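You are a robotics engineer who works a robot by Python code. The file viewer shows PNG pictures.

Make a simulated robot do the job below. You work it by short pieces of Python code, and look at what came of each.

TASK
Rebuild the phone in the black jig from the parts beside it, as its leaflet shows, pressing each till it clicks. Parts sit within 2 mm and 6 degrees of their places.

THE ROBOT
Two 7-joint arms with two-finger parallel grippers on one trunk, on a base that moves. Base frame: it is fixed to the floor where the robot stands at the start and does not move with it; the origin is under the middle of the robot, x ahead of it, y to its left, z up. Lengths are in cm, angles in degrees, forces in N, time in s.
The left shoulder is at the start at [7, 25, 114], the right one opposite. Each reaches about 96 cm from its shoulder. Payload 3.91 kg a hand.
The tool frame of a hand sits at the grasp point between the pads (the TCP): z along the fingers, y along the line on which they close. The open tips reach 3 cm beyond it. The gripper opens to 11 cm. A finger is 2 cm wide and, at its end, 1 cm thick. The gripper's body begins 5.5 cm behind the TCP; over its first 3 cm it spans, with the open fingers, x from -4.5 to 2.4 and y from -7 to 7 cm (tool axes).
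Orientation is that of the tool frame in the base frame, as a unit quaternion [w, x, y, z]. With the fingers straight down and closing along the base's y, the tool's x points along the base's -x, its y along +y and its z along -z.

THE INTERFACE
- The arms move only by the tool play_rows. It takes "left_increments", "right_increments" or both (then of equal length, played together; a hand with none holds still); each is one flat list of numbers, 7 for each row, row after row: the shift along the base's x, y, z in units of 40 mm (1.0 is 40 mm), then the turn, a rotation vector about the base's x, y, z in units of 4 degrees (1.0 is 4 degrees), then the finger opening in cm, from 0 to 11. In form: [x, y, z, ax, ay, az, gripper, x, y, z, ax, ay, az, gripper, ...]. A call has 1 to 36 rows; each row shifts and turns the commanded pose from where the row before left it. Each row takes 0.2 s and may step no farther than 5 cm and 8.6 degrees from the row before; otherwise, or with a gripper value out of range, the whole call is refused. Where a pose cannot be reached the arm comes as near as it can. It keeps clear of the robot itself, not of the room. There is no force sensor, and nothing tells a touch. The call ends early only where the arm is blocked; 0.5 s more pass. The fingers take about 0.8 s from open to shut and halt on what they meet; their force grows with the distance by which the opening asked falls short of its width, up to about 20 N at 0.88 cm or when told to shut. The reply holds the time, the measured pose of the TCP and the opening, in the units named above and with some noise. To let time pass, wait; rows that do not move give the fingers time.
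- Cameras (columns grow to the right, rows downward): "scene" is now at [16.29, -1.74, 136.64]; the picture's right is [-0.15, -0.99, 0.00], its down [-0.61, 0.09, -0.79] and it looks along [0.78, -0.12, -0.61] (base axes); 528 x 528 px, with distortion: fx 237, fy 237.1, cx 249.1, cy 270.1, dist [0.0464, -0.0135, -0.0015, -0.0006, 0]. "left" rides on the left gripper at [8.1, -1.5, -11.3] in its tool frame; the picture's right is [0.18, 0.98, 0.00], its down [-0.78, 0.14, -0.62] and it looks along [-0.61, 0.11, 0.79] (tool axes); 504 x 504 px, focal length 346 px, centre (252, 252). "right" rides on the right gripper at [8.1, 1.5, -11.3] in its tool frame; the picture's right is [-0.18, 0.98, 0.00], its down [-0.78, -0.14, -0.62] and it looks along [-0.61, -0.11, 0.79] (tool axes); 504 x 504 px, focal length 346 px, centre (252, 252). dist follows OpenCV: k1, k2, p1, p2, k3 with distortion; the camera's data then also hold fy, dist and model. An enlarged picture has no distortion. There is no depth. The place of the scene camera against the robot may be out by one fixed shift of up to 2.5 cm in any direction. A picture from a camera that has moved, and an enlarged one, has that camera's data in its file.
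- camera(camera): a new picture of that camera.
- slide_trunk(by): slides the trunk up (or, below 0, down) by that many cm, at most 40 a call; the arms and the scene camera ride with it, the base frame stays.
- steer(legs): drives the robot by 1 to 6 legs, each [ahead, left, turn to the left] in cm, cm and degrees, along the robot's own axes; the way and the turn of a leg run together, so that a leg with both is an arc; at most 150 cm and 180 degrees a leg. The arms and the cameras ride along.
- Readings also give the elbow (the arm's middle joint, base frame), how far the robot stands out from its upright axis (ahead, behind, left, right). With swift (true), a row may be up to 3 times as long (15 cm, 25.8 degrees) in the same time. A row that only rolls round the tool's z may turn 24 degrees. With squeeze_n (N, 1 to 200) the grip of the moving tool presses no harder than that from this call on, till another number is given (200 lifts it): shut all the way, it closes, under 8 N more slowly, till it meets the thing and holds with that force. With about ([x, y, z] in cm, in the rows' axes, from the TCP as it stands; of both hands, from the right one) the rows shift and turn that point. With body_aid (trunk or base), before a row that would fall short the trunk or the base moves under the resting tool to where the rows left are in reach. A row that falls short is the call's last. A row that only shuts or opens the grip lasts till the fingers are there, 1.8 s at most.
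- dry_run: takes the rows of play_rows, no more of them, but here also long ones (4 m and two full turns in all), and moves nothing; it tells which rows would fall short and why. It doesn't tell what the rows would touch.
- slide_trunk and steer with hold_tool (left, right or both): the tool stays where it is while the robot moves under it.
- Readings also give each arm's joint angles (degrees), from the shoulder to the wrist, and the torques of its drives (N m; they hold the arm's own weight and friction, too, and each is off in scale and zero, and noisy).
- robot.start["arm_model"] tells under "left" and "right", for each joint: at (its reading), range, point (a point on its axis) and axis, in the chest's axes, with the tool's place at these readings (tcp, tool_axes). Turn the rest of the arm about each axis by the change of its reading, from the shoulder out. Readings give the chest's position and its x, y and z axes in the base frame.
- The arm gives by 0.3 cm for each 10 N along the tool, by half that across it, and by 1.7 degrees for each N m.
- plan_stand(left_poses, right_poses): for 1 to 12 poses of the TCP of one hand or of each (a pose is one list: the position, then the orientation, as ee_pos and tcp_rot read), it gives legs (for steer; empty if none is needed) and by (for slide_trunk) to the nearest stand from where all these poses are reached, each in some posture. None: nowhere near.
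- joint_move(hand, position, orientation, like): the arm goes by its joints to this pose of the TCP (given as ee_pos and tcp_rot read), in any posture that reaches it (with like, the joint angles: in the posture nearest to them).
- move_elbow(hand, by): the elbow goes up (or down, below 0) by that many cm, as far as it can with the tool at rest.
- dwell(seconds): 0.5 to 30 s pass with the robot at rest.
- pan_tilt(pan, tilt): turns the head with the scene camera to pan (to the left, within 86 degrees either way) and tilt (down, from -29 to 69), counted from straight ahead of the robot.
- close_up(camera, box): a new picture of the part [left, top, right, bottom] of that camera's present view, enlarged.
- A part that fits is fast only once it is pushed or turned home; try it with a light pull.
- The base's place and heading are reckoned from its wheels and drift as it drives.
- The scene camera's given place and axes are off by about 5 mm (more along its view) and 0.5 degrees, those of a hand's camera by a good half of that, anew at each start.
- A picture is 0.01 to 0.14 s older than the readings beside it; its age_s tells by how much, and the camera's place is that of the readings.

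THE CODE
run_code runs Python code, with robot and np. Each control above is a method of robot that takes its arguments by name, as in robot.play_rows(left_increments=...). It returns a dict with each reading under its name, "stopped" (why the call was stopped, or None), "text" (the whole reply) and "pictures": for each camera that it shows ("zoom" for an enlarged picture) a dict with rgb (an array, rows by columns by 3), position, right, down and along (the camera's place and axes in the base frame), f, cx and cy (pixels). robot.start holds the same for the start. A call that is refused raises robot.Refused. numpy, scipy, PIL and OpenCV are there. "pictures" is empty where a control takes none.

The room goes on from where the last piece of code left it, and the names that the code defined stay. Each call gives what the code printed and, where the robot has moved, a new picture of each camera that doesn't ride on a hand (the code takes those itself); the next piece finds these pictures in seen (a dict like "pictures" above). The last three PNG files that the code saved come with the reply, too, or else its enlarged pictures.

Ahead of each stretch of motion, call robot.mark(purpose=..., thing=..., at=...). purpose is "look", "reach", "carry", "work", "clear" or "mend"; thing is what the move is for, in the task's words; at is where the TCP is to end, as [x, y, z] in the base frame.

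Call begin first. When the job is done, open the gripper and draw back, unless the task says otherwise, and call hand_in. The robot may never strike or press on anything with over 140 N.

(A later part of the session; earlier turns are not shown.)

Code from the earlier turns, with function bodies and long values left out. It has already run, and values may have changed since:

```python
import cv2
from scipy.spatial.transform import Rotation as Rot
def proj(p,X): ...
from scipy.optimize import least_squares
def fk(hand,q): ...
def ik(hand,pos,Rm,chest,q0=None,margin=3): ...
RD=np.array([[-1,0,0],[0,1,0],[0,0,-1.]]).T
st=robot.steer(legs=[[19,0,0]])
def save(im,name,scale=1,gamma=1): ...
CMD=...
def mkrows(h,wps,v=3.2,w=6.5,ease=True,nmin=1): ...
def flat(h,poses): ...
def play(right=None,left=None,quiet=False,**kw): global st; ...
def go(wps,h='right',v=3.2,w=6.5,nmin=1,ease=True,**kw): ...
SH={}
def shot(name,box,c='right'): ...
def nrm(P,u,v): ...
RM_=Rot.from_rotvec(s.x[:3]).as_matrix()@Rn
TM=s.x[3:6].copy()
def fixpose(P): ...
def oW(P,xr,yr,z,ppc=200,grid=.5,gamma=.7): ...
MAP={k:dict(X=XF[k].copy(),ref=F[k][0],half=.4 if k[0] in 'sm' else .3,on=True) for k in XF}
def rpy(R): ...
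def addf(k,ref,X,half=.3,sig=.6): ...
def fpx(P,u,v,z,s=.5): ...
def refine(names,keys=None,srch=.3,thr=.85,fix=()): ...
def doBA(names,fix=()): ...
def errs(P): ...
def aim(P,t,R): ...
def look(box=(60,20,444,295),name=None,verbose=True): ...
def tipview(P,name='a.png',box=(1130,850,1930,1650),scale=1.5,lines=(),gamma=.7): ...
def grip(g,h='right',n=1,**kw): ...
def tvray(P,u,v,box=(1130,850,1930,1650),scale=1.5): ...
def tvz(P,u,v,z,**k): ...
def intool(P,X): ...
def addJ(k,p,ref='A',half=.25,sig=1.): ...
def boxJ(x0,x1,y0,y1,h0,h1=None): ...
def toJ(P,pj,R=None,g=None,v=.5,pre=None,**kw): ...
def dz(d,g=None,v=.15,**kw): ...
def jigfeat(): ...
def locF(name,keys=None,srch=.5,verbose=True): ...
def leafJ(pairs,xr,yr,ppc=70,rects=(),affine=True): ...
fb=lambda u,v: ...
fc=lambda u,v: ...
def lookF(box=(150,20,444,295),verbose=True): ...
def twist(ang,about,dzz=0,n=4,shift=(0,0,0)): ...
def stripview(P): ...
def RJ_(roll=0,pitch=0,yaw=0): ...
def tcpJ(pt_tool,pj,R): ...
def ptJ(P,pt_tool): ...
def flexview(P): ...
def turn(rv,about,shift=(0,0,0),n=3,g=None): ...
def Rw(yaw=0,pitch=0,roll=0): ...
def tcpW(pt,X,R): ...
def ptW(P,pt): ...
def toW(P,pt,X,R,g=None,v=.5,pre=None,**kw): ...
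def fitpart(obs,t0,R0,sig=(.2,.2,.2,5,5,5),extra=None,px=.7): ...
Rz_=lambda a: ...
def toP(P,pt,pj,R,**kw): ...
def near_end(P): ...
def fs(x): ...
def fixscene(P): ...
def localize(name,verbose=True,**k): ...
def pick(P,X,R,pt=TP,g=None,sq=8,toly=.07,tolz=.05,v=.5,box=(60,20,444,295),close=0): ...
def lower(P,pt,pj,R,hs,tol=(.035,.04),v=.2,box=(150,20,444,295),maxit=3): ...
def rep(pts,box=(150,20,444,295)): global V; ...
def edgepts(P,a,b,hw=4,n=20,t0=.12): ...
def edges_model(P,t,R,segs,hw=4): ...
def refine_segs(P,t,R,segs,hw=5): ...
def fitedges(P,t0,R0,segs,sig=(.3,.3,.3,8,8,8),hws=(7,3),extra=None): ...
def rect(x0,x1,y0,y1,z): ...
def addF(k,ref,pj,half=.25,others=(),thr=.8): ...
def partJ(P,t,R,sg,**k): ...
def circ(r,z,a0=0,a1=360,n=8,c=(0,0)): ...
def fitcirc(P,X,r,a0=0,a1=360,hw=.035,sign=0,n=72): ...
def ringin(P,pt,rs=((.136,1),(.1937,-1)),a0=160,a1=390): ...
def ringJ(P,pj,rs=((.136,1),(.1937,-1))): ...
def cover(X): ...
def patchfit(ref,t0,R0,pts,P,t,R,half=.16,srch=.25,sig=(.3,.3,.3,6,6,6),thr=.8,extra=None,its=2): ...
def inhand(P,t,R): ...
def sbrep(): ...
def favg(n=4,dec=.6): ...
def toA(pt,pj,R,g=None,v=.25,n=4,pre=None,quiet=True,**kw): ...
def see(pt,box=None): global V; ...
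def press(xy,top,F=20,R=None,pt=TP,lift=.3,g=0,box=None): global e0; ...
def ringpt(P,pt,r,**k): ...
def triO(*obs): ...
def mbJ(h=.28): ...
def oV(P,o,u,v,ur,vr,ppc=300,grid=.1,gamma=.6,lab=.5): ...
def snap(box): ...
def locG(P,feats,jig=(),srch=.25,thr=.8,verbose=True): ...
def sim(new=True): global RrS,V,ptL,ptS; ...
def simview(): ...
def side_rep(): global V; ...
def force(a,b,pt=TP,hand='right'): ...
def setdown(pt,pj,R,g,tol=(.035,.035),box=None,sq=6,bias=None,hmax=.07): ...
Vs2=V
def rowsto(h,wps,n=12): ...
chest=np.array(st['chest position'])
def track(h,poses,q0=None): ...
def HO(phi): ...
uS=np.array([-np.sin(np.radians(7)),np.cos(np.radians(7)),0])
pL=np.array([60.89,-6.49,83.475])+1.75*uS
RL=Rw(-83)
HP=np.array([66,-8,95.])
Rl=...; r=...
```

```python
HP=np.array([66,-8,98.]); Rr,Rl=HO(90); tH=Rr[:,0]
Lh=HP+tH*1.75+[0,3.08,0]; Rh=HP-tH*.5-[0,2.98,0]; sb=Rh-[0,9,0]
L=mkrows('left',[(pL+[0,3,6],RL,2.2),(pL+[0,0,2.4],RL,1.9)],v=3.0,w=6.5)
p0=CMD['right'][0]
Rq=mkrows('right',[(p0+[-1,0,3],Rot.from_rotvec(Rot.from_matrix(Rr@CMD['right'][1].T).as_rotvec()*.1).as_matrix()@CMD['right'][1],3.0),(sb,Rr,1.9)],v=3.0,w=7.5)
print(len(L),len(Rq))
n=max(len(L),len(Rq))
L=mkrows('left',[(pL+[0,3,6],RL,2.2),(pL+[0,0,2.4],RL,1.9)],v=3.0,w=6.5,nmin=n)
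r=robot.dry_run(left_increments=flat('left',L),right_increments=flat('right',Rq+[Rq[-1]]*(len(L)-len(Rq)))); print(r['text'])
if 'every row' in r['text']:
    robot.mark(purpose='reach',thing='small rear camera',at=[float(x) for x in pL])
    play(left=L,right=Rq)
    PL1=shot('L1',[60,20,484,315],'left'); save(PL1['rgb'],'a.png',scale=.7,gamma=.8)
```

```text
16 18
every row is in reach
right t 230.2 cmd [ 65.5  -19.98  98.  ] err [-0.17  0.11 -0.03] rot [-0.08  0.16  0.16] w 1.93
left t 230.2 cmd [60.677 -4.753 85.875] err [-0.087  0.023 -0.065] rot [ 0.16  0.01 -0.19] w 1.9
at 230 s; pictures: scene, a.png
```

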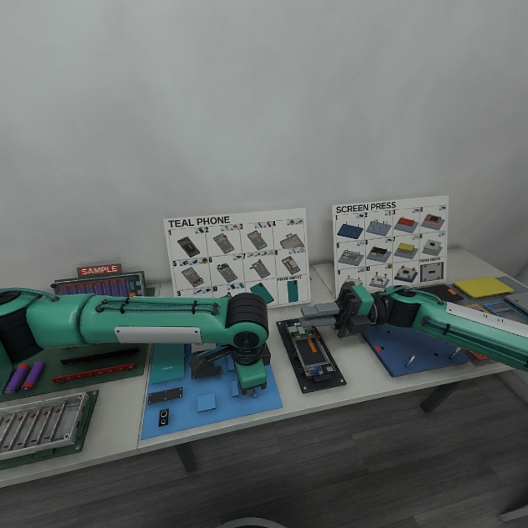

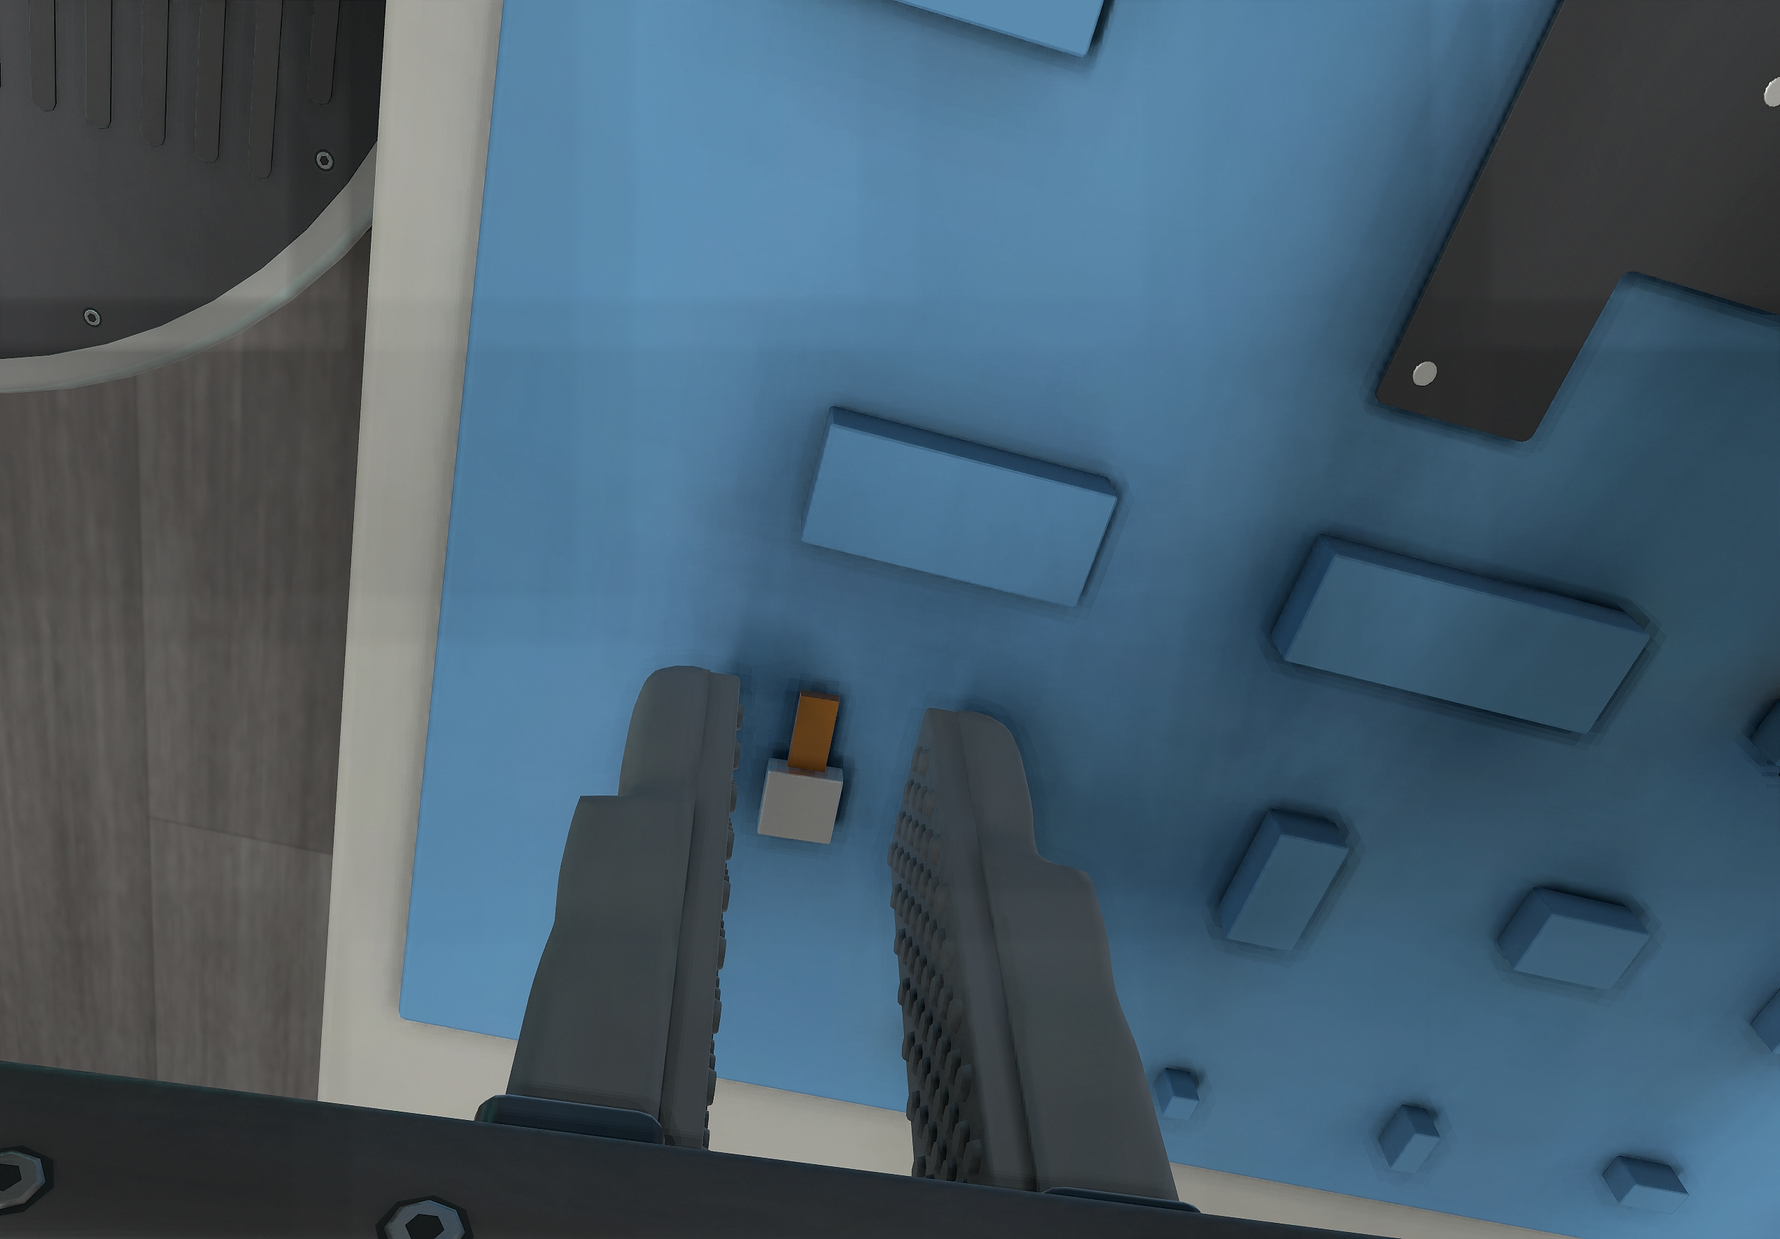

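```python
print(TM,RM_)
PR1=shot('R1',[20,20,444,315],'right')
a=PL1['rgb']; b=PR1['rgb'][:,::-1]; print(a.shape,b.shape,PL1['f'],PL1['cx'],PL1['cy'],PR1['cx'],PR1['cy'])
save(b,'b.png',scale=.7,gamma=.8)
print({k:(v if not isinstance(v,dict) else {a:b for a,b in v.items() if a!='obs'}) for k,v in list(MAP.items())[-3:]})
```

```text
[  8.482   1.336 -11.778] [[-0.175 -0.775 -0.607]
 [ 0.984 -0.135 -0.112]
 [ 0.004 -0.617  0.787]]
(1770, 2544, 3) (1770, 2544, 3) 2074.2 1152.0 1392.0 1392.0 1392.0
{'cabL': {'X': array([81.9 , -1.15, 81.19]), 'ref': 'v161', 'half': 0.35, 'on': True, 'sig': 0.6}, 'stS': {'X': array([67.7 , -5.9 , 80.88]), 'ref': 'v161', 'half': 0.9, 'on': True, 'sig': 0.6}, 'stB': {'X': array([76.6 , -5.2 , 80.88]), 'ref': 'v161', 'half': 1.0, 'on': True, 'sig': 0.6}}
at 230 s; pictures: b.png
```

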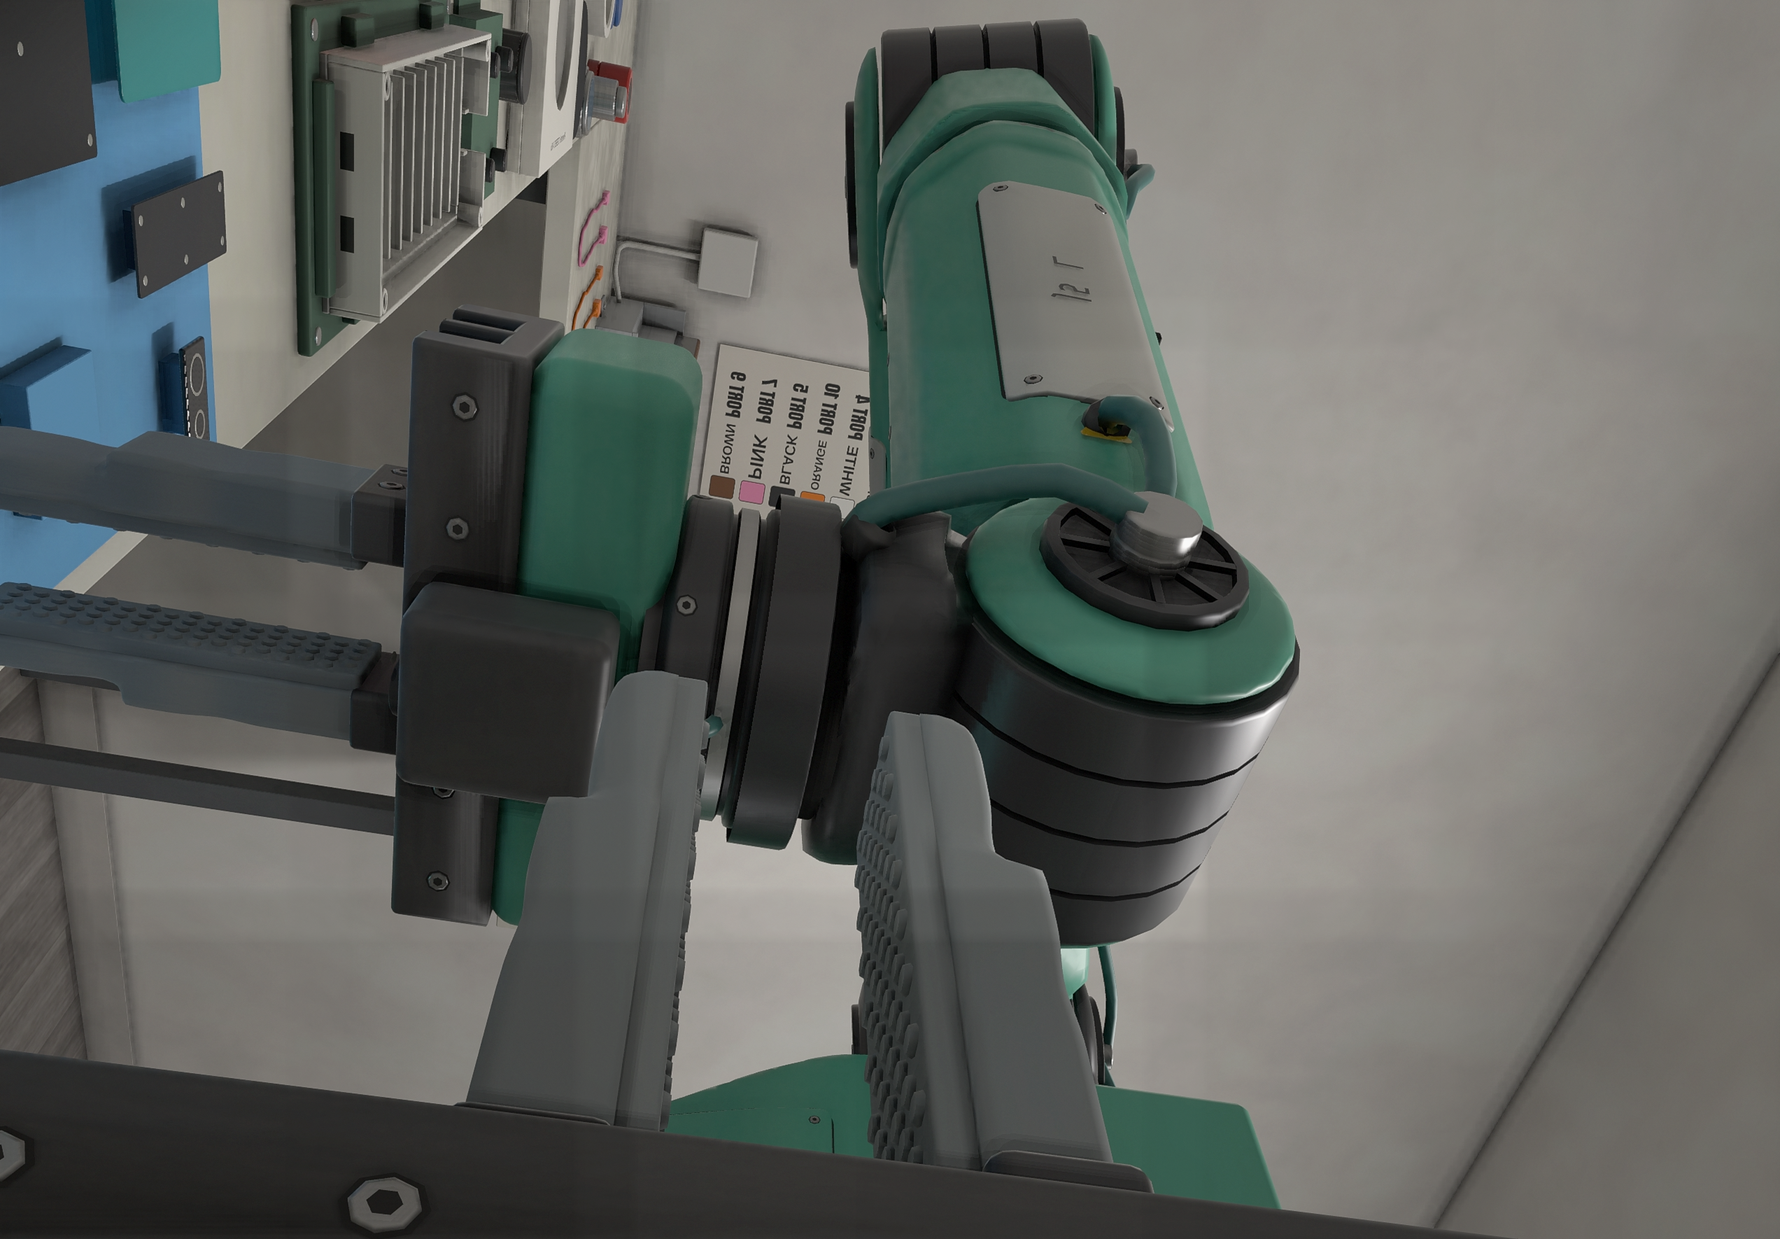

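```python
print([(k,SH[k]['w']) for k in list(SH) if k.startswith('v') and 'w' in SH[k] and 1.6<SH[k]['w']<2.3 and SH[k]['T'][0][1]>-12])
Mi=np.diag([1,-1,1.])
def camT(P,tm,rm):
    Q=dict(P); Q['position']=np.array(tm); Q['right'],Q['down'],Q['along']=rm[:,0],rm[:,1],rm[:,2]; return Q
TL0=Mi@TM; RL0=Mi@RM_@np.diag([-1,1,1.])
def plane_patch(Q,X,half,ppc,mirror=False):
    a=np.arange(-half,half+1e-6,1/ppc); U,Vv=np.meshgrid(a,a); G=np.array(X)+U[...,None]*[0,1,0]+Vv[...,None]*[0,0,-1]
    if mirror: G=G@Mi
    uv=proj(Q,G).astype(np.float32)-.5
    return cv2.remap(Q['rgb'],uv[...,0],uv[...,1],cv2.INTER_CUBIC)
def backx(Q,u,v,x):
    d=np.c_[Q['right'],Q['down'],Q['along']]@np.r_[nrm(Q,u,v),1]; c=np.array(Q['position']); return c+d*(x-c[0])/d[0]
QR=camT(PR1,TM,RM_); W_=PR1['rgb'].shape[1]
fe=[((707,682),.8),((650,680),.8),((548,797),1.03),((588,796),1.03),((890,713),.8),((950,722),.8),((1044,873),1.03),((995,853),1.03),((384,1203),2.4),((465,1105),1.5),((660,1125),1.5),((995,1155),1.5),((1145,1175),1.5)]
XF=[Mi@backx(QR,W_-u/.7,v/.7,x) for (u,v),x in fe]; print(np.round(XF,2))
QL=camT(PL1,TL0,RL0)
ims=[np.vstack([plane_patch(QR,X,.6,100,True),plane_patch(QL,X,.6,100)]) for X in XF]
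save(np.hstack(ims),'a.png',gamma=.7)
```

```text
[('v57', 2.04), ('v69', 1.92), ('v70', 1.87), ('v80', 1.64), ('v81', 1.64), ('v94', 1.82), ('v95', 1.82), ('v113', 1.79), ('v114', 1.79), ('v124', 1.73), ('v136', 1.71), ('v149', 2.19), ('v150', 2.12), ('v152', 1.86)]
[[ 0.8  -1.05  3.34]
 [ 0.8  -1.69  3.17]
 [ 1.03 -2.43  0.05]
 [ 1.03 -2.07  0.18]
 [ 0.8   1.08  3.3 ]
 [ 0.8   1.8   3.31]
 [ 1.03  2.41  0.01]
 [ 1.03  1.94  0.24]
 [ 2.4  -2.53 -6.39]
 [ 1.5  -2.38 -4.66]
 [ 1.5  -1.07 -4.62]
 [ 1.5   1.29 -4.5 ]
 [ 1.5   2.4  -4.51]]
at 230 s; pictures: a.png
```

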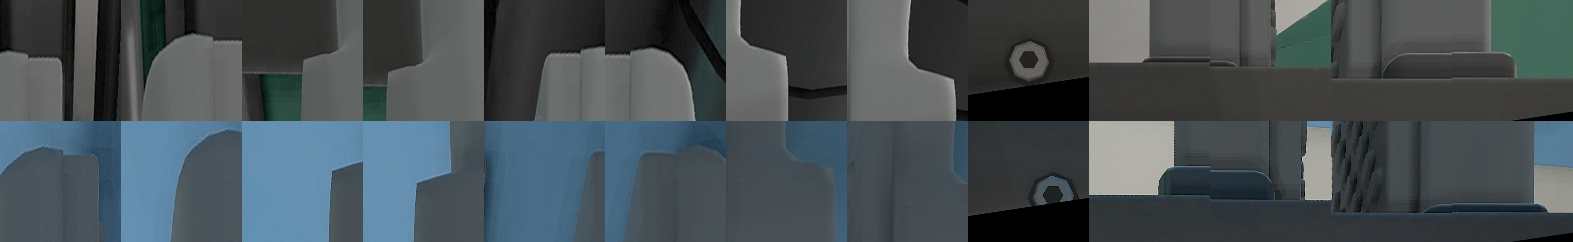

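```python
cor=[((707,682),(739,677),1.0),((548,797),(581,797),1.03),((588,796),(619,795),1.03),((890,713),(927,709),1.0),((1044,873),(1088,873),1.03),((384,1203),(423,1227),2.4)]
Xc=np.array([Mi@backx(QR,W_-a[0]/.7,a[1]/.7,x) for a,b,x in cor]); uc=np.array([np.array(b)/.7 for a,b,x in cor])
def pnp(Q0,X,uv,t0,R0,sp=.4,sr=.5,sig=1.):
    def f(x):
        Q=camT(Q0,t0+x[:3],Rot.from_rotvec(np.radians(x[3:])).as_matrix()@R0); return np.r_[(proj(Q,X)-uv).ravel()/sig,x[:3]/sp,x[3:]/sr]
    s=least_squares(f,np.zeros(6),loss='soft_l1',f_scale=1.5); print('pnp',s.x.round(3),'sd',np.sqrt(np.diag(np.linalg.inv(s.jac.T@s.jac))).round(3),'res',(np.linalg.norm(s.fun[:-6].reshape(-1,2),axis=1)*sig).round(1))
    return t0+s.x[:3],Rot.from_rotvec(np.radians(s.x[3:])).as_matrix()@R0
TL,RL_=pnp(PL1,Xc,uc,TL0,RL0,sig=2)
def gm(im):
    g=cv2.GaussianBlur(np.log(im.astype(np.float32)+8),(0,0),1.3); return np.sqrt(np.sqrt((cv2.Sobel(g,-1,1,0)**2+cv2.Sobel(g,-1,0,1)**2).sum(2)))
fe=[((707,682),1.0),((650,680),1.0),((548,797),1.03),((588,796),1.03),((890,713),1.0),((950,722),1.0),((1044,873),1.03),((995,853),1.03),((384,1203),2.4),((495,1108),1.5),((650,1122),1.5),((995,1155),1.5),((1135,1172),1.5)]
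XF=[Mi@backx(QR,W_-u/.7,v/.7,x) for (u,v),x in fe]
for it in range(2):
    QL=camT(PL1,TL,RL_); Xo=[];uo=[]; sc=[]
    for X in XF[:9]:
        dy=np.sign(X[1])*(PR1['w']-PL1['w'])/2*(X[2]>-5)
        hf=.3 if X[2]>-5 else .2
        T=gm(plane_patch(QR,X,hf,120,True)); I=gm(plane_patch(QL,X-[0,dy,0],hf+.1,120)); r=cv2.matchTemplate(I,T,cv2.TM_CCOEFF_NORMED); i,j=np.unravel_index(r.argmax(),r.shape); sc.append(round(float(r.max()),2))
        if r.max()>.5 and 0<i<r.shape[0]-1 and 0<j<r.shape[1]-1:
            di=.5*(r[i-1,j]-r[i+1,j])/(r[i-1,j]-2*r[i,j]+r[i+1,j]); dj=.5*(r[i,j-1]-r[i,j+1])/(r[i,j-1]-2*r[i,j]+r[i,j+1]); c=(r.shape[0]-1)/2
            Xo.append(X-[0,dy,0]); uo.append(proj(QL,X-[0,dy,0]+np.array([0,(j+dj-c)/120,-(i+di-c)/120])))
    print(sc); TL,RL_=pnp(PL1,np.array(Xo),np.array(uo),TL0,RL0,sig=1)
print(TL)
QL=camT(PL1,TL,RL_)
save(np.hstack([np.vstack([plane_patch(QR,X,.6,100,True),plane_patch(QL,X,.6,100)]) for X in XF]),'a.png',gamma=.7)
def setL(P,t,R):
    P['T']=(np.array(t),np.array(R)); C=R@RL_; P['position']=t+R@TL; P['right'],P['down'],P['along']=C[:,0],C[:,1],C[:,2]
PL1['raw']={k:np.array(PL1[k]) for k in('position','right','down','along')}
setL(PL1,*PL1['tcp']); print(PL1['tcp'][0])
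A=oW(PL1,(58,72),(-9.5,4),80.88,ppc=60,grid=1); B=oW(SH['v149'],(58,72),(-9.5,4),80.88,ppc=60,grid=1)
save(np.hstack([A,B]),'b.png')
```

```text
pnp [-0.176 -0.197  0.353  0.343 -0.371  0.376] sd [0.059 0.031 0.026 0.104 0.175 0.202] res [0.5 2.2 2.  1.2 0.8 0.2]
[0.58, 0.84, 0.74, 0.86, 0.86, 0.83, 0.79, 0.88, 0.49]
pnp [-0.329 -0.253  0.454  0.27  -0.052 -0.038] sd [0.031 0.039 0.02  0.123 0.119 0.113] res [0.7 0.4 1.2 0.7 0.8 0.5 0.2 0.7]
[0.58, 0.83, 0.73, 0.86, 0.86, 0.83, 0.79, 0.87, 0.46]
pnp [-0.317 -0.242  0.448  0.309 -0.081 -0.006] sd [0.031 0.038 0.02  0.122 0.119 0.113] res [1.  0.3 1.  0.9 0.6 0.4 0.4 0.5]
[  8.165  -1.578 -11.33 ]
[60.59 -4.73 85.81]
at 230 s; pictures: a.png, b.png
```

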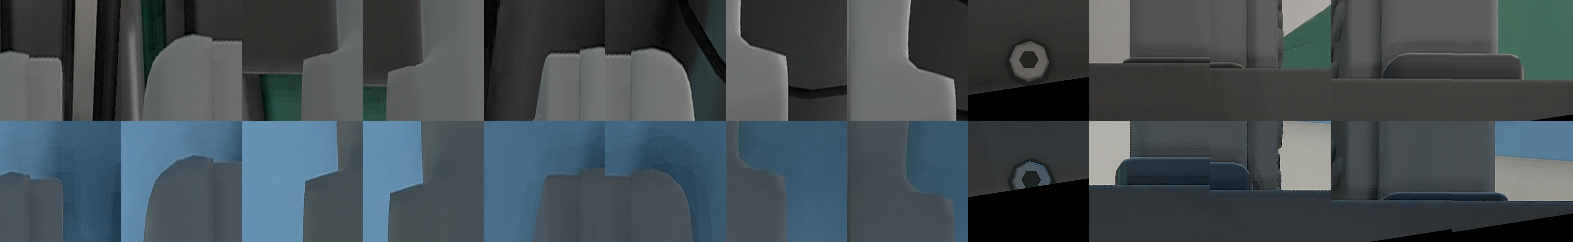

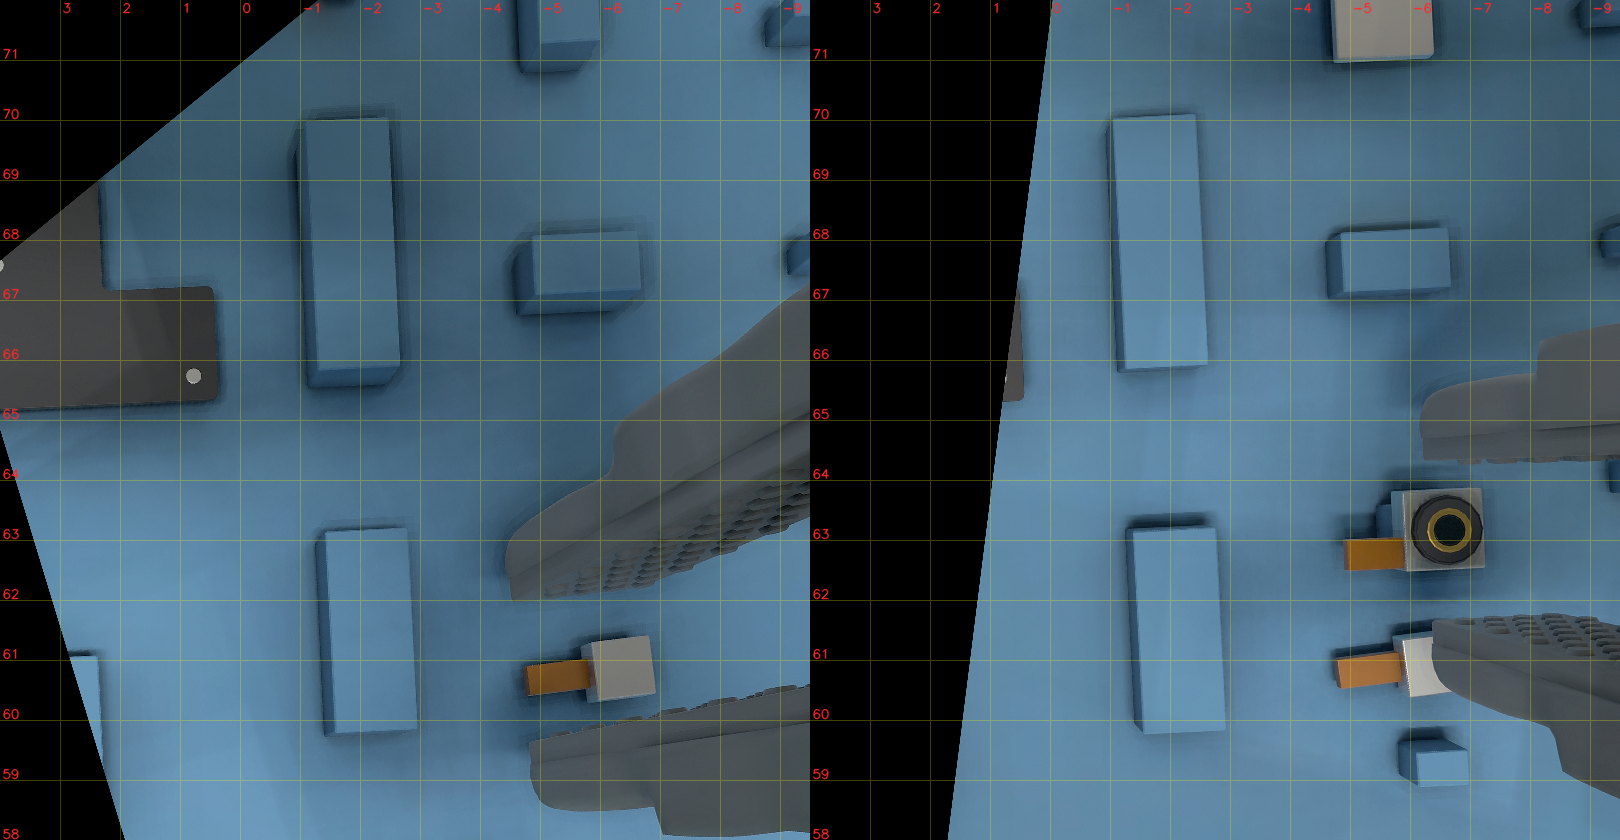

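```python
print({k:(np.round(v['X'],2).tolist(),v['ref']) for k,v in MAP.items() if v['on'] and v['X'][1]>-12})
A=oW(PL1,(59.8,62),(-7.5,-4.5),80.55,ppc=250,grid=.25); B=oW(SH['v153'],(59.8,62),(-7.5,-4.5),80.55,ppc=250,grid=.25)
A2=oW(PL1,(59.8,62),(-7.5,-4.5),80.7,ppc=250,grid=.25); B2=oW(SH['v153'],(59.8,62),(-7.5,-4.5),80.7,ppc=250,grid=.25)
save(np.vstack([np.hstack([A,B]),np.hstack([A2,B2])]),'b.png')
```

```text
{'cs1': ([65.71, 0.87, 80.97], 'B'), 'cs2': ([69.91, 2.97, 80.97], 'B'), 'cab': ([73.31, -1.64, 81.19], 'B'), 'cs3': ([67.55, 4.16, 80.96], 'C'), 'cs4': ([69.69, 7.47, 80.95], 'C'), 'cs5': ([65.39, 7.26, 80.95], 'C'), 'st1': ([59.23, -6.55, 80.86], 'C'), 'cab2': ([82.44, -1.15, 81.18], 'D'), 'cab3': ([81.98, -1.13, 81.18], 'E'), 'cabN': ([73.05, -1.55, 81.19], 'v161'), 'cabL': ([81.9, -1.15, 81.19], 'v161'), 'stS': ([67.7, -5.9, 80.88], 'v161'), 'stB': ([76.6, -5.2, 80.88], 'v161')}
at 230 s; pictures: b.png
```

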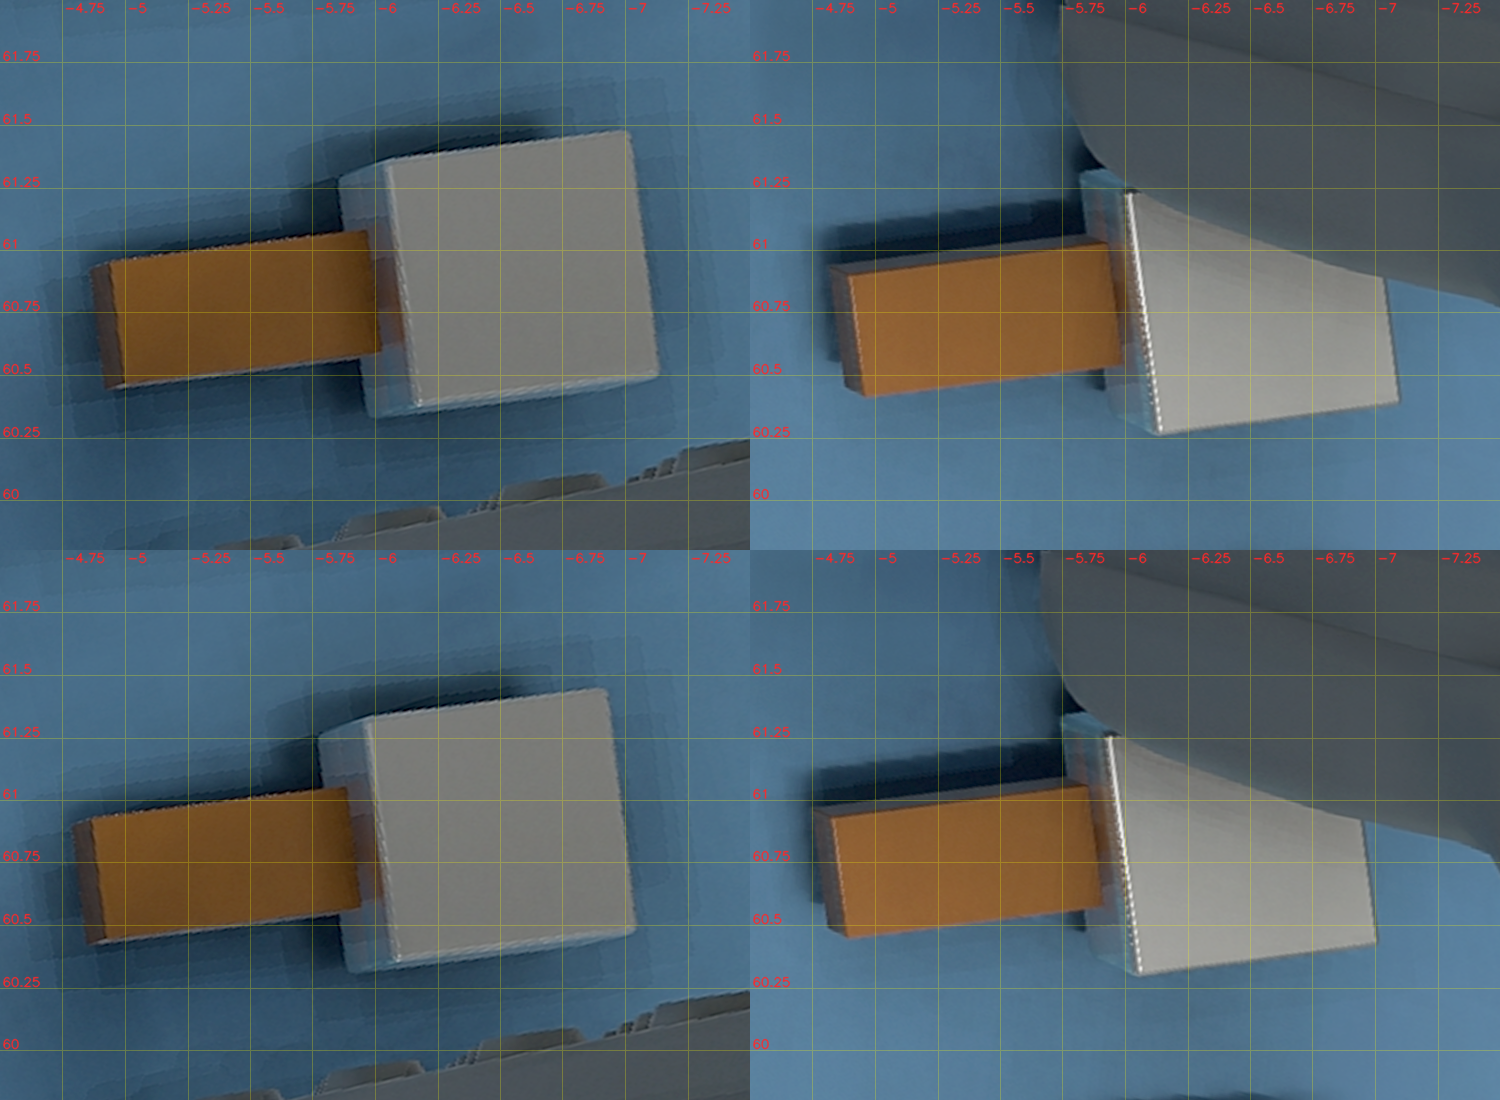

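```python
def quad(cs,z): return [((*cs[i],z),(*cs[(i+1)%4],z)) for i in range(4)]
Z0=np.zeros(3); I3=np.eye(3)
sgS=quad([(59.78,-1.55),(59.84,-2.92),(63.22,-2.77),(63.15,-1.38)],80.88)+quad([(65.86,-1.24),(65.92,-2.61),(70.1,-2.42),(70.04,-1.04)],80.88)+quad([(67.12,-4.9),(67.2,-6.68),(68.2,-6.62),(68.12,-4.84)],80.88)
sgS=refine_segs(SH['v149'],Z0,I3,sgS,hw=6); sgS=refine_segs(SH['v149'],Z0,I3,sgS,hw=3)
def locL(P,segs=sgS):
    t0,R0=P['tcp']; setL(P,t0,R0)
    loc=[(np.array(a)-t0,np.array(b)-t0) for a,b in segs]
    t1,R1=fitedges(P,t0,I3,loc,sig=(.08,.08,.08,.25,.25,.25),hws=(9,5,3))
    # the world seems moved by (t1,R1) about t0: the hand is moved by the inverse
    setL(P,t0-R1.T@(t1-t0),R1.T@R0); print('T',P['T'][0],'T-cmd',P['T'][0]-P['cmd'][0],'rot',np.degrees(Rot.from_matrix(P['T'][1]@P['cmd'][1].T).as_rotvec()))
locL(PL1)
sgb=rect(-.5,.5,-.5,.5,0)
tb,Rb=fitedges(PL1,np.array([60.89,-6.49,80.7]),Rz_(7),sgb,sig=(.1,.1,.03,5,5,5)); print(tb,rpy(Rb@RD) if False else Rot.from_matrix(Rb).as_euler('xyz',degrees=True))
A=oW(PL1,(58,72),(-9.5,4),80.88,ppc=60,grid=1); B=oW(SH['v149'],(58,72),(-9.5,4),80.88,ppc=60,grid=1)
save(np.hstack([A,B]),'b.png')
```

```text
edges d [ 0.019 -0.088 -0.149  0.137 -0.138 -0.043] sd [0.002 0.002 0.005 0.016 0.026 0.008] res 0.40
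T [60.572 -4.642 85.958] T-cmd [-0.105  0.111  0.083] rot [ 0.024  0.148 -0.148]
edges d [-0.056  0.158  0.311  2.586 -0.878  0.609] sd [0.004 0.013 0.022 0.149 0.323 0.142] res 0.29
[60.834 -6.332 81.011] [ 2.453 -1.2    7.583]
at 230 s; pictures: b.png
```

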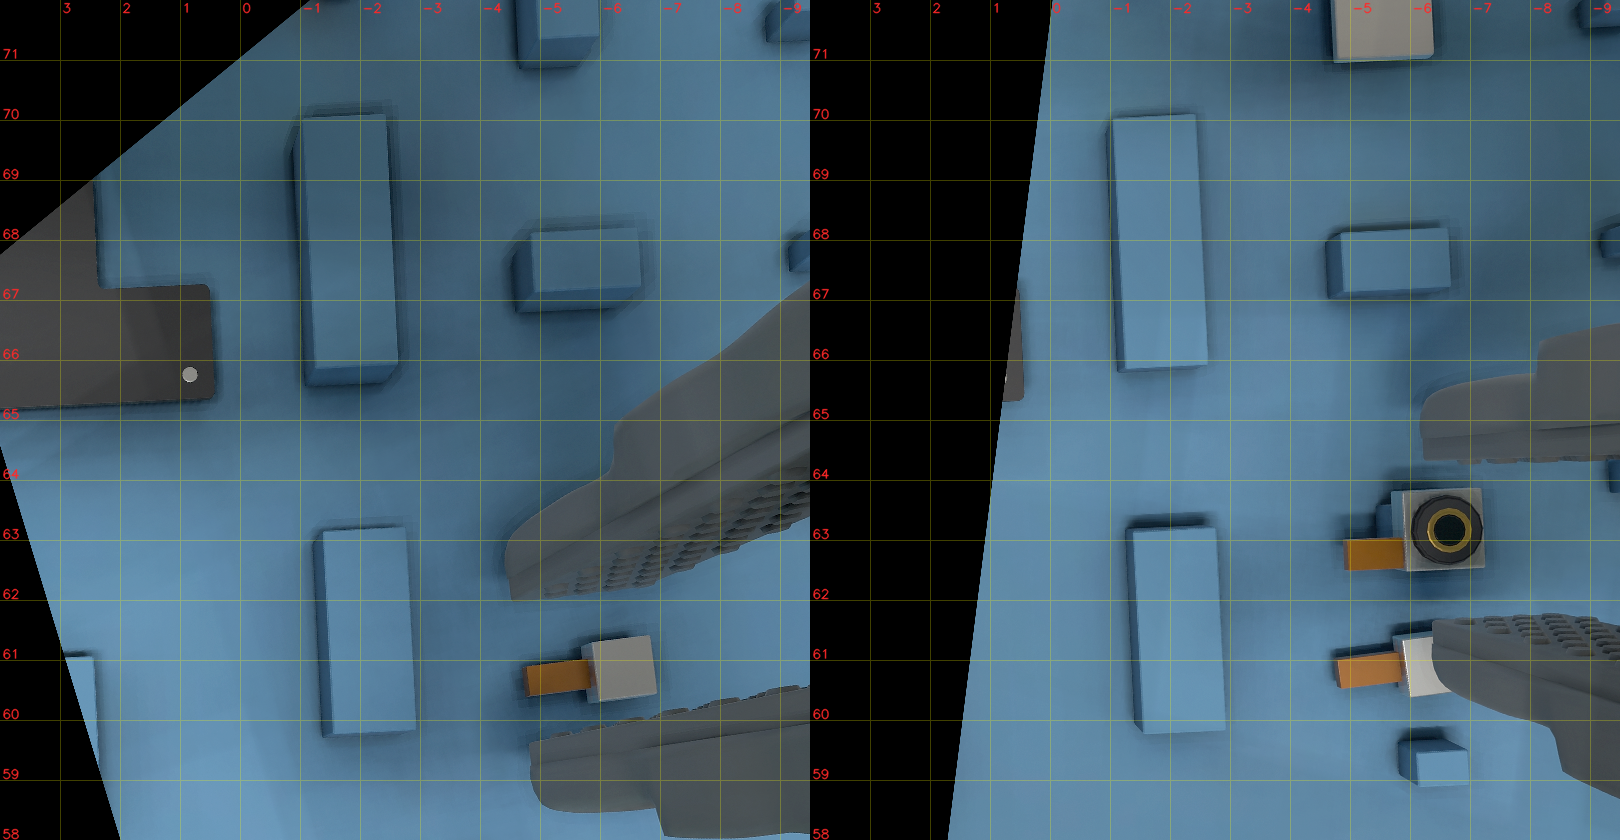

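```python
PL2=shot('L2',[0,240,504,504],'left'); PR2=shot('R2',[0,240,504,504],'right')
save(np.vstack([PL2['rgb'],PR2['rgb'][:,::-1]]),'a.png',scale=.45,gamma=.55); print(PL2['rgb'].shape)
```

```text
(1583, 3023, 3)
at 230 s; pictures: a.png
```

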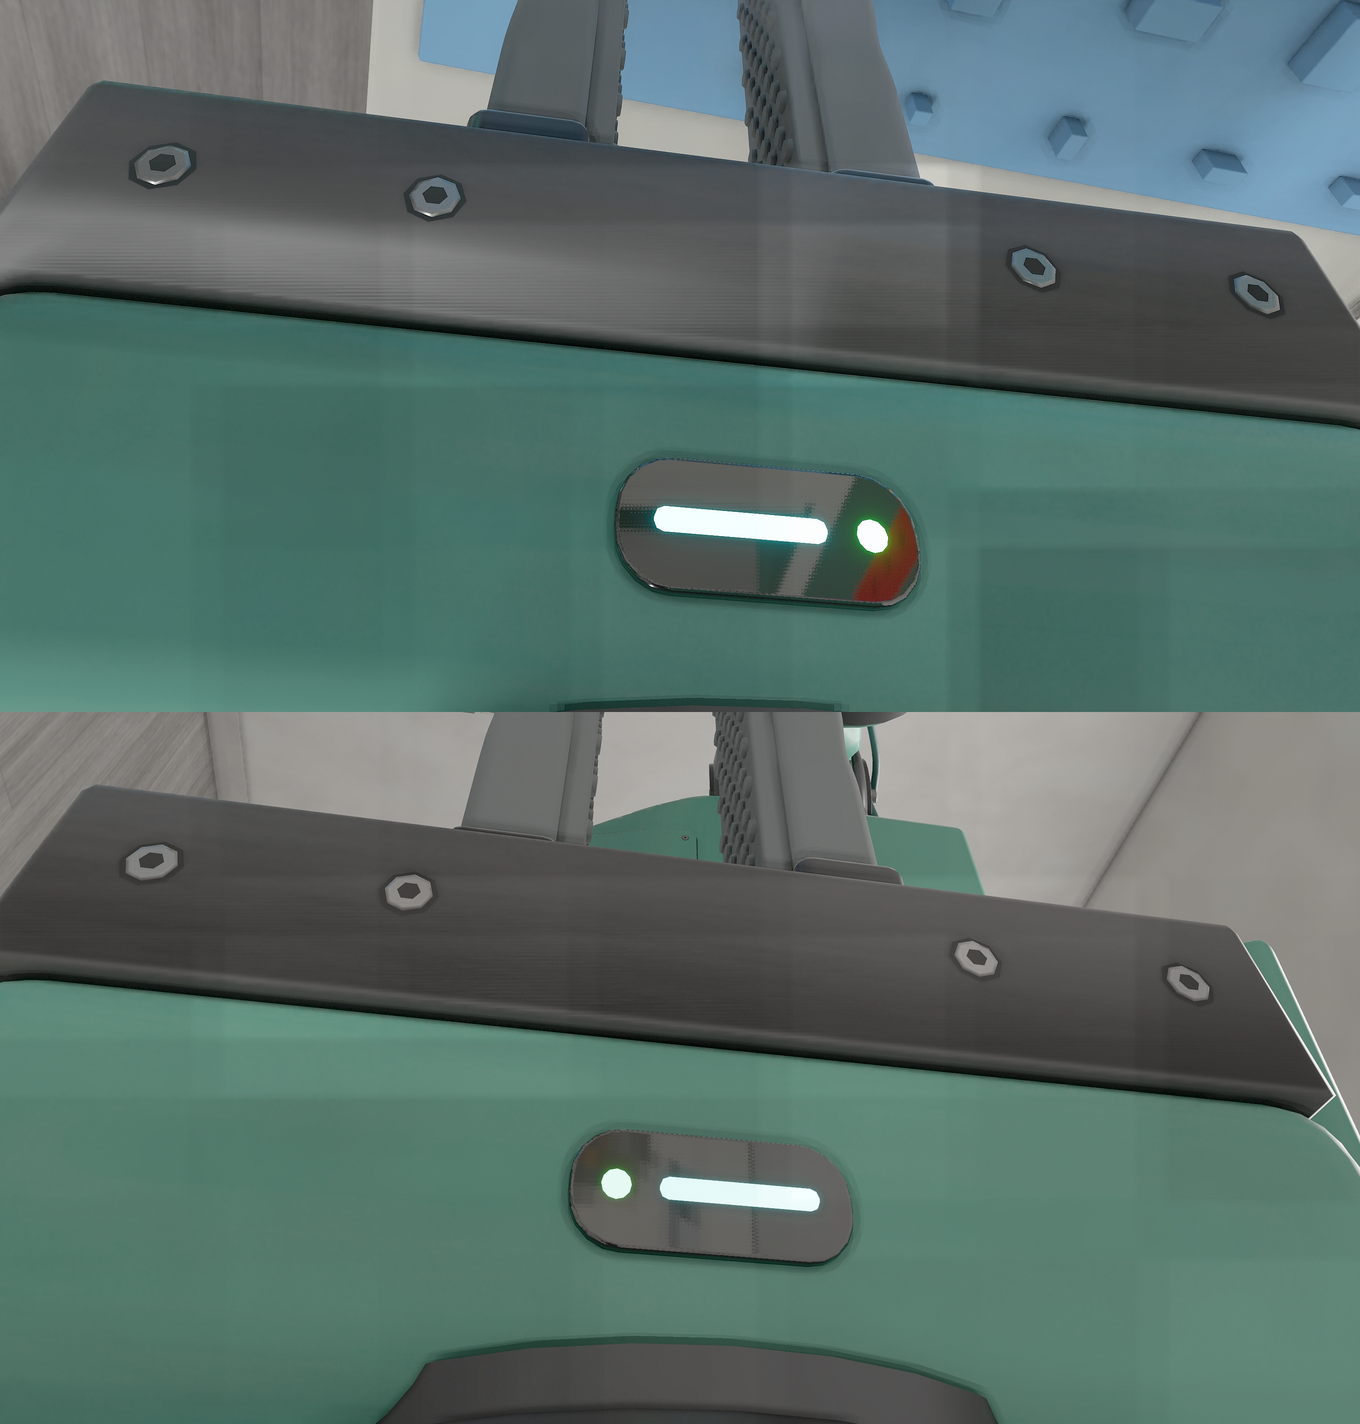

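```python
def blob(im,u,v,r=34):
    u=int(u);v=int(v); g=im[v-r:v+r,u-r:u+r].astype(float).mean(2); g=cv2.GaussianBlur(g,(0,0),1.2); c=g[r-5:r+5,r-5:r+5].mean(); th=c+.4*(np.percentile(g,70)-c)
    n,lab=cv2.connectedComponents((g<th).astype(np.uint8)); m=lab==lab[r,r]; yy,xx=np.nonzero(m); return np.array([u-r+xx.mean()+.5,v-r+yy.mean()+.5]),m.sum()
sL=[blob(PL2['rgb'],u/.45,v/.45) for u,v in[(162,163),(435,196),(1033,267),(1256,293)]]
W2_=PR2['rgb'].shape[1]; sR=[blob(PR2['rgb'],W2_-u/.45,(v-712)/.45) for u,v in[(151,861),(408,890),(976,957),(1188,982)]]
print(sL,sR)
uL=np.array([s[0] for s in sL]); uR=np.array([s[0] for s in sR]); QR2=camT(PR2,TM,RM_)
for xs in(2.0,2.2,2.4): print(xs,np.round([backx(QR2,*u,xs) for u in uR],3).tolist())
Xo_=np.array(Xo); uo_=np.array(uo)
for xs in(2.0,2.2,2.4):
    Xs=np.array([Mi@backx(QR2,*u,xs) for u in uR])
    def f(x):
        t=TL0+x[:3]; R=Rot.from_rotvec(np.radians(x[3:6])).as_matrix()@RL0
        return np.r_[(proj(camT(PL1,t,R),Xo_+np.outer(np.sign(Xo_[:,1]),[0,x[6],0]))-uo_).ravel()/.7,(proj(camT(PL2,t,R),Xs)-uL).ravel()/.7,x[:3]/.4,x[3:6]/.5,x[6]/.02]
    s=least_squares(f,np.zeros(7),loss='soft_l1'); print(xs,s.x.round(3),np.sqrt(np.diag(np.linalg.inv(s.jac.T@s.jac))).round(3),np.abs(s.fun[:-7]*.7).max().round(2),s.cost)
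    if xs==2.2: TL=TL0+s.x[:3]; RL_=Rot.from_rotvec(np.radians(s.x[3:6])).as_matrix()@RL0
locL(PL1); print(PL1['tcp'][0],fixpose(dict(PL1,**PL1['raw']))[0] if False else '')
save(PL1['rgb'][:10,:10],'a.png')
```

```text
[(array([360.954, 361.864]), np.int64(1709)), (array([966.979, 433.889]), np.int64(1554)), (array([2299.478,  592.13 ]), np.int64(1252)), (array([2796.218,  651.239]), np.int64(1147))] [(array([2686.38 ,  330.313]), np.int64(1455)), (array([2114.133,  397.331]), np.int64(1329)), (array([851.646, 545.265]), np.int64(1070)), (array([379.831, 600.459]), np.int64(987))]
2.0 [[2.0, 4.798, -6.026], [2.0, 2.607, -6.03], [2.0, -2.725, -6.039], [2.0, -4.916, -6.043]]
2.2 [[2.2, 4.691, -6.204], [2.2, 2.567, -6.207], [2.2, -2.599, -6.217], [2.2, -4.723, -6.22]]
2.4 [[2.4, 4.584, -6.381], [2.4, 2.528, -6.385], [2.4, -2.474, -6.394], [2.4, -4.531, -6.397]]
2.0 [-0.307 -0.318  0.446  0.084 -0.117 -0.166  0.004] [0.006 0.007 0.004 0.023 0.025 0.037 0.003] 1.96 10.36268761367263
2.2 [-0.291 -0.293  0.43   0.156 -0.136 -0.094  0.006] [0.005 0.006 0.003 0.021 0.021 0.033 0.002] 1.62 5.920615098570211
2.4 [-0.277 -0.269  0.415  0.226 -0.153 -0.024  0.008] [0.004 0.006 0.003 0.019 0.019 0.031 0.002] 1.19 4.091352098987563
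edges d [ 0.009 -0.071 -0.118  0.102 -0.295  0.045] sd [0.002 0.002 0.005 0.016 0.026 0.008] res 0.40
T [60.582 -4.659 85.928] T-cmd [-0.095  0.094  0.053] rot [ 0.06   0.305 -0.236]
[60.59 -4.73 85.81]
at 230 s; pictures: a.png
```

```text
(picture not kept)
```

```python
RL=Rw(-82.5); uS=np.array([-np.sin(np.radians(7.3)),np.cos(np.radians(7.3)),0]); pL=np.array([60.88,-6.49,83.465])+1.75*uS
eL=np.array([-.095,.09,.03])
go([(pL-eL+[0,0,.8],RL,1.25),(pL-eL,RL,1.25)],h='left',v=.7)
PL3=shot('L3',[60,20,484,315],'left'); locL(PL3); print('target',pL,'read',PL3['tcp'][0])
save(PL3['rgb'][600:1500,700:1900],'a.png',gamma=.75)
save(oW(PL3,(59,62.5),(-7.5,-3.5),80.55,ppc=250,grid=.25),'b.png')
```

```text
left t 231.6 cmd [60.753 -4.844 83.435] err [-0.013  0.104 -0.085] rot [ 0.32  0.02 -0.12] w 1.25
edges d [ 0.065  0.027 -0.098  0.138 -0.341  0.083] sd [0.001 0.002 0.004 0.014 0.022 0.008] res 0.49
T [60.675 -4.767 83.448] T-cmd [-0.077  0.078  0.013] rot [ 0.185  0.362 -0.203]
target [60.658 -4.754 83.465] read [60.74 -4.74 83.35]
at 232 s; pictures: scene, a.png, b.png
```

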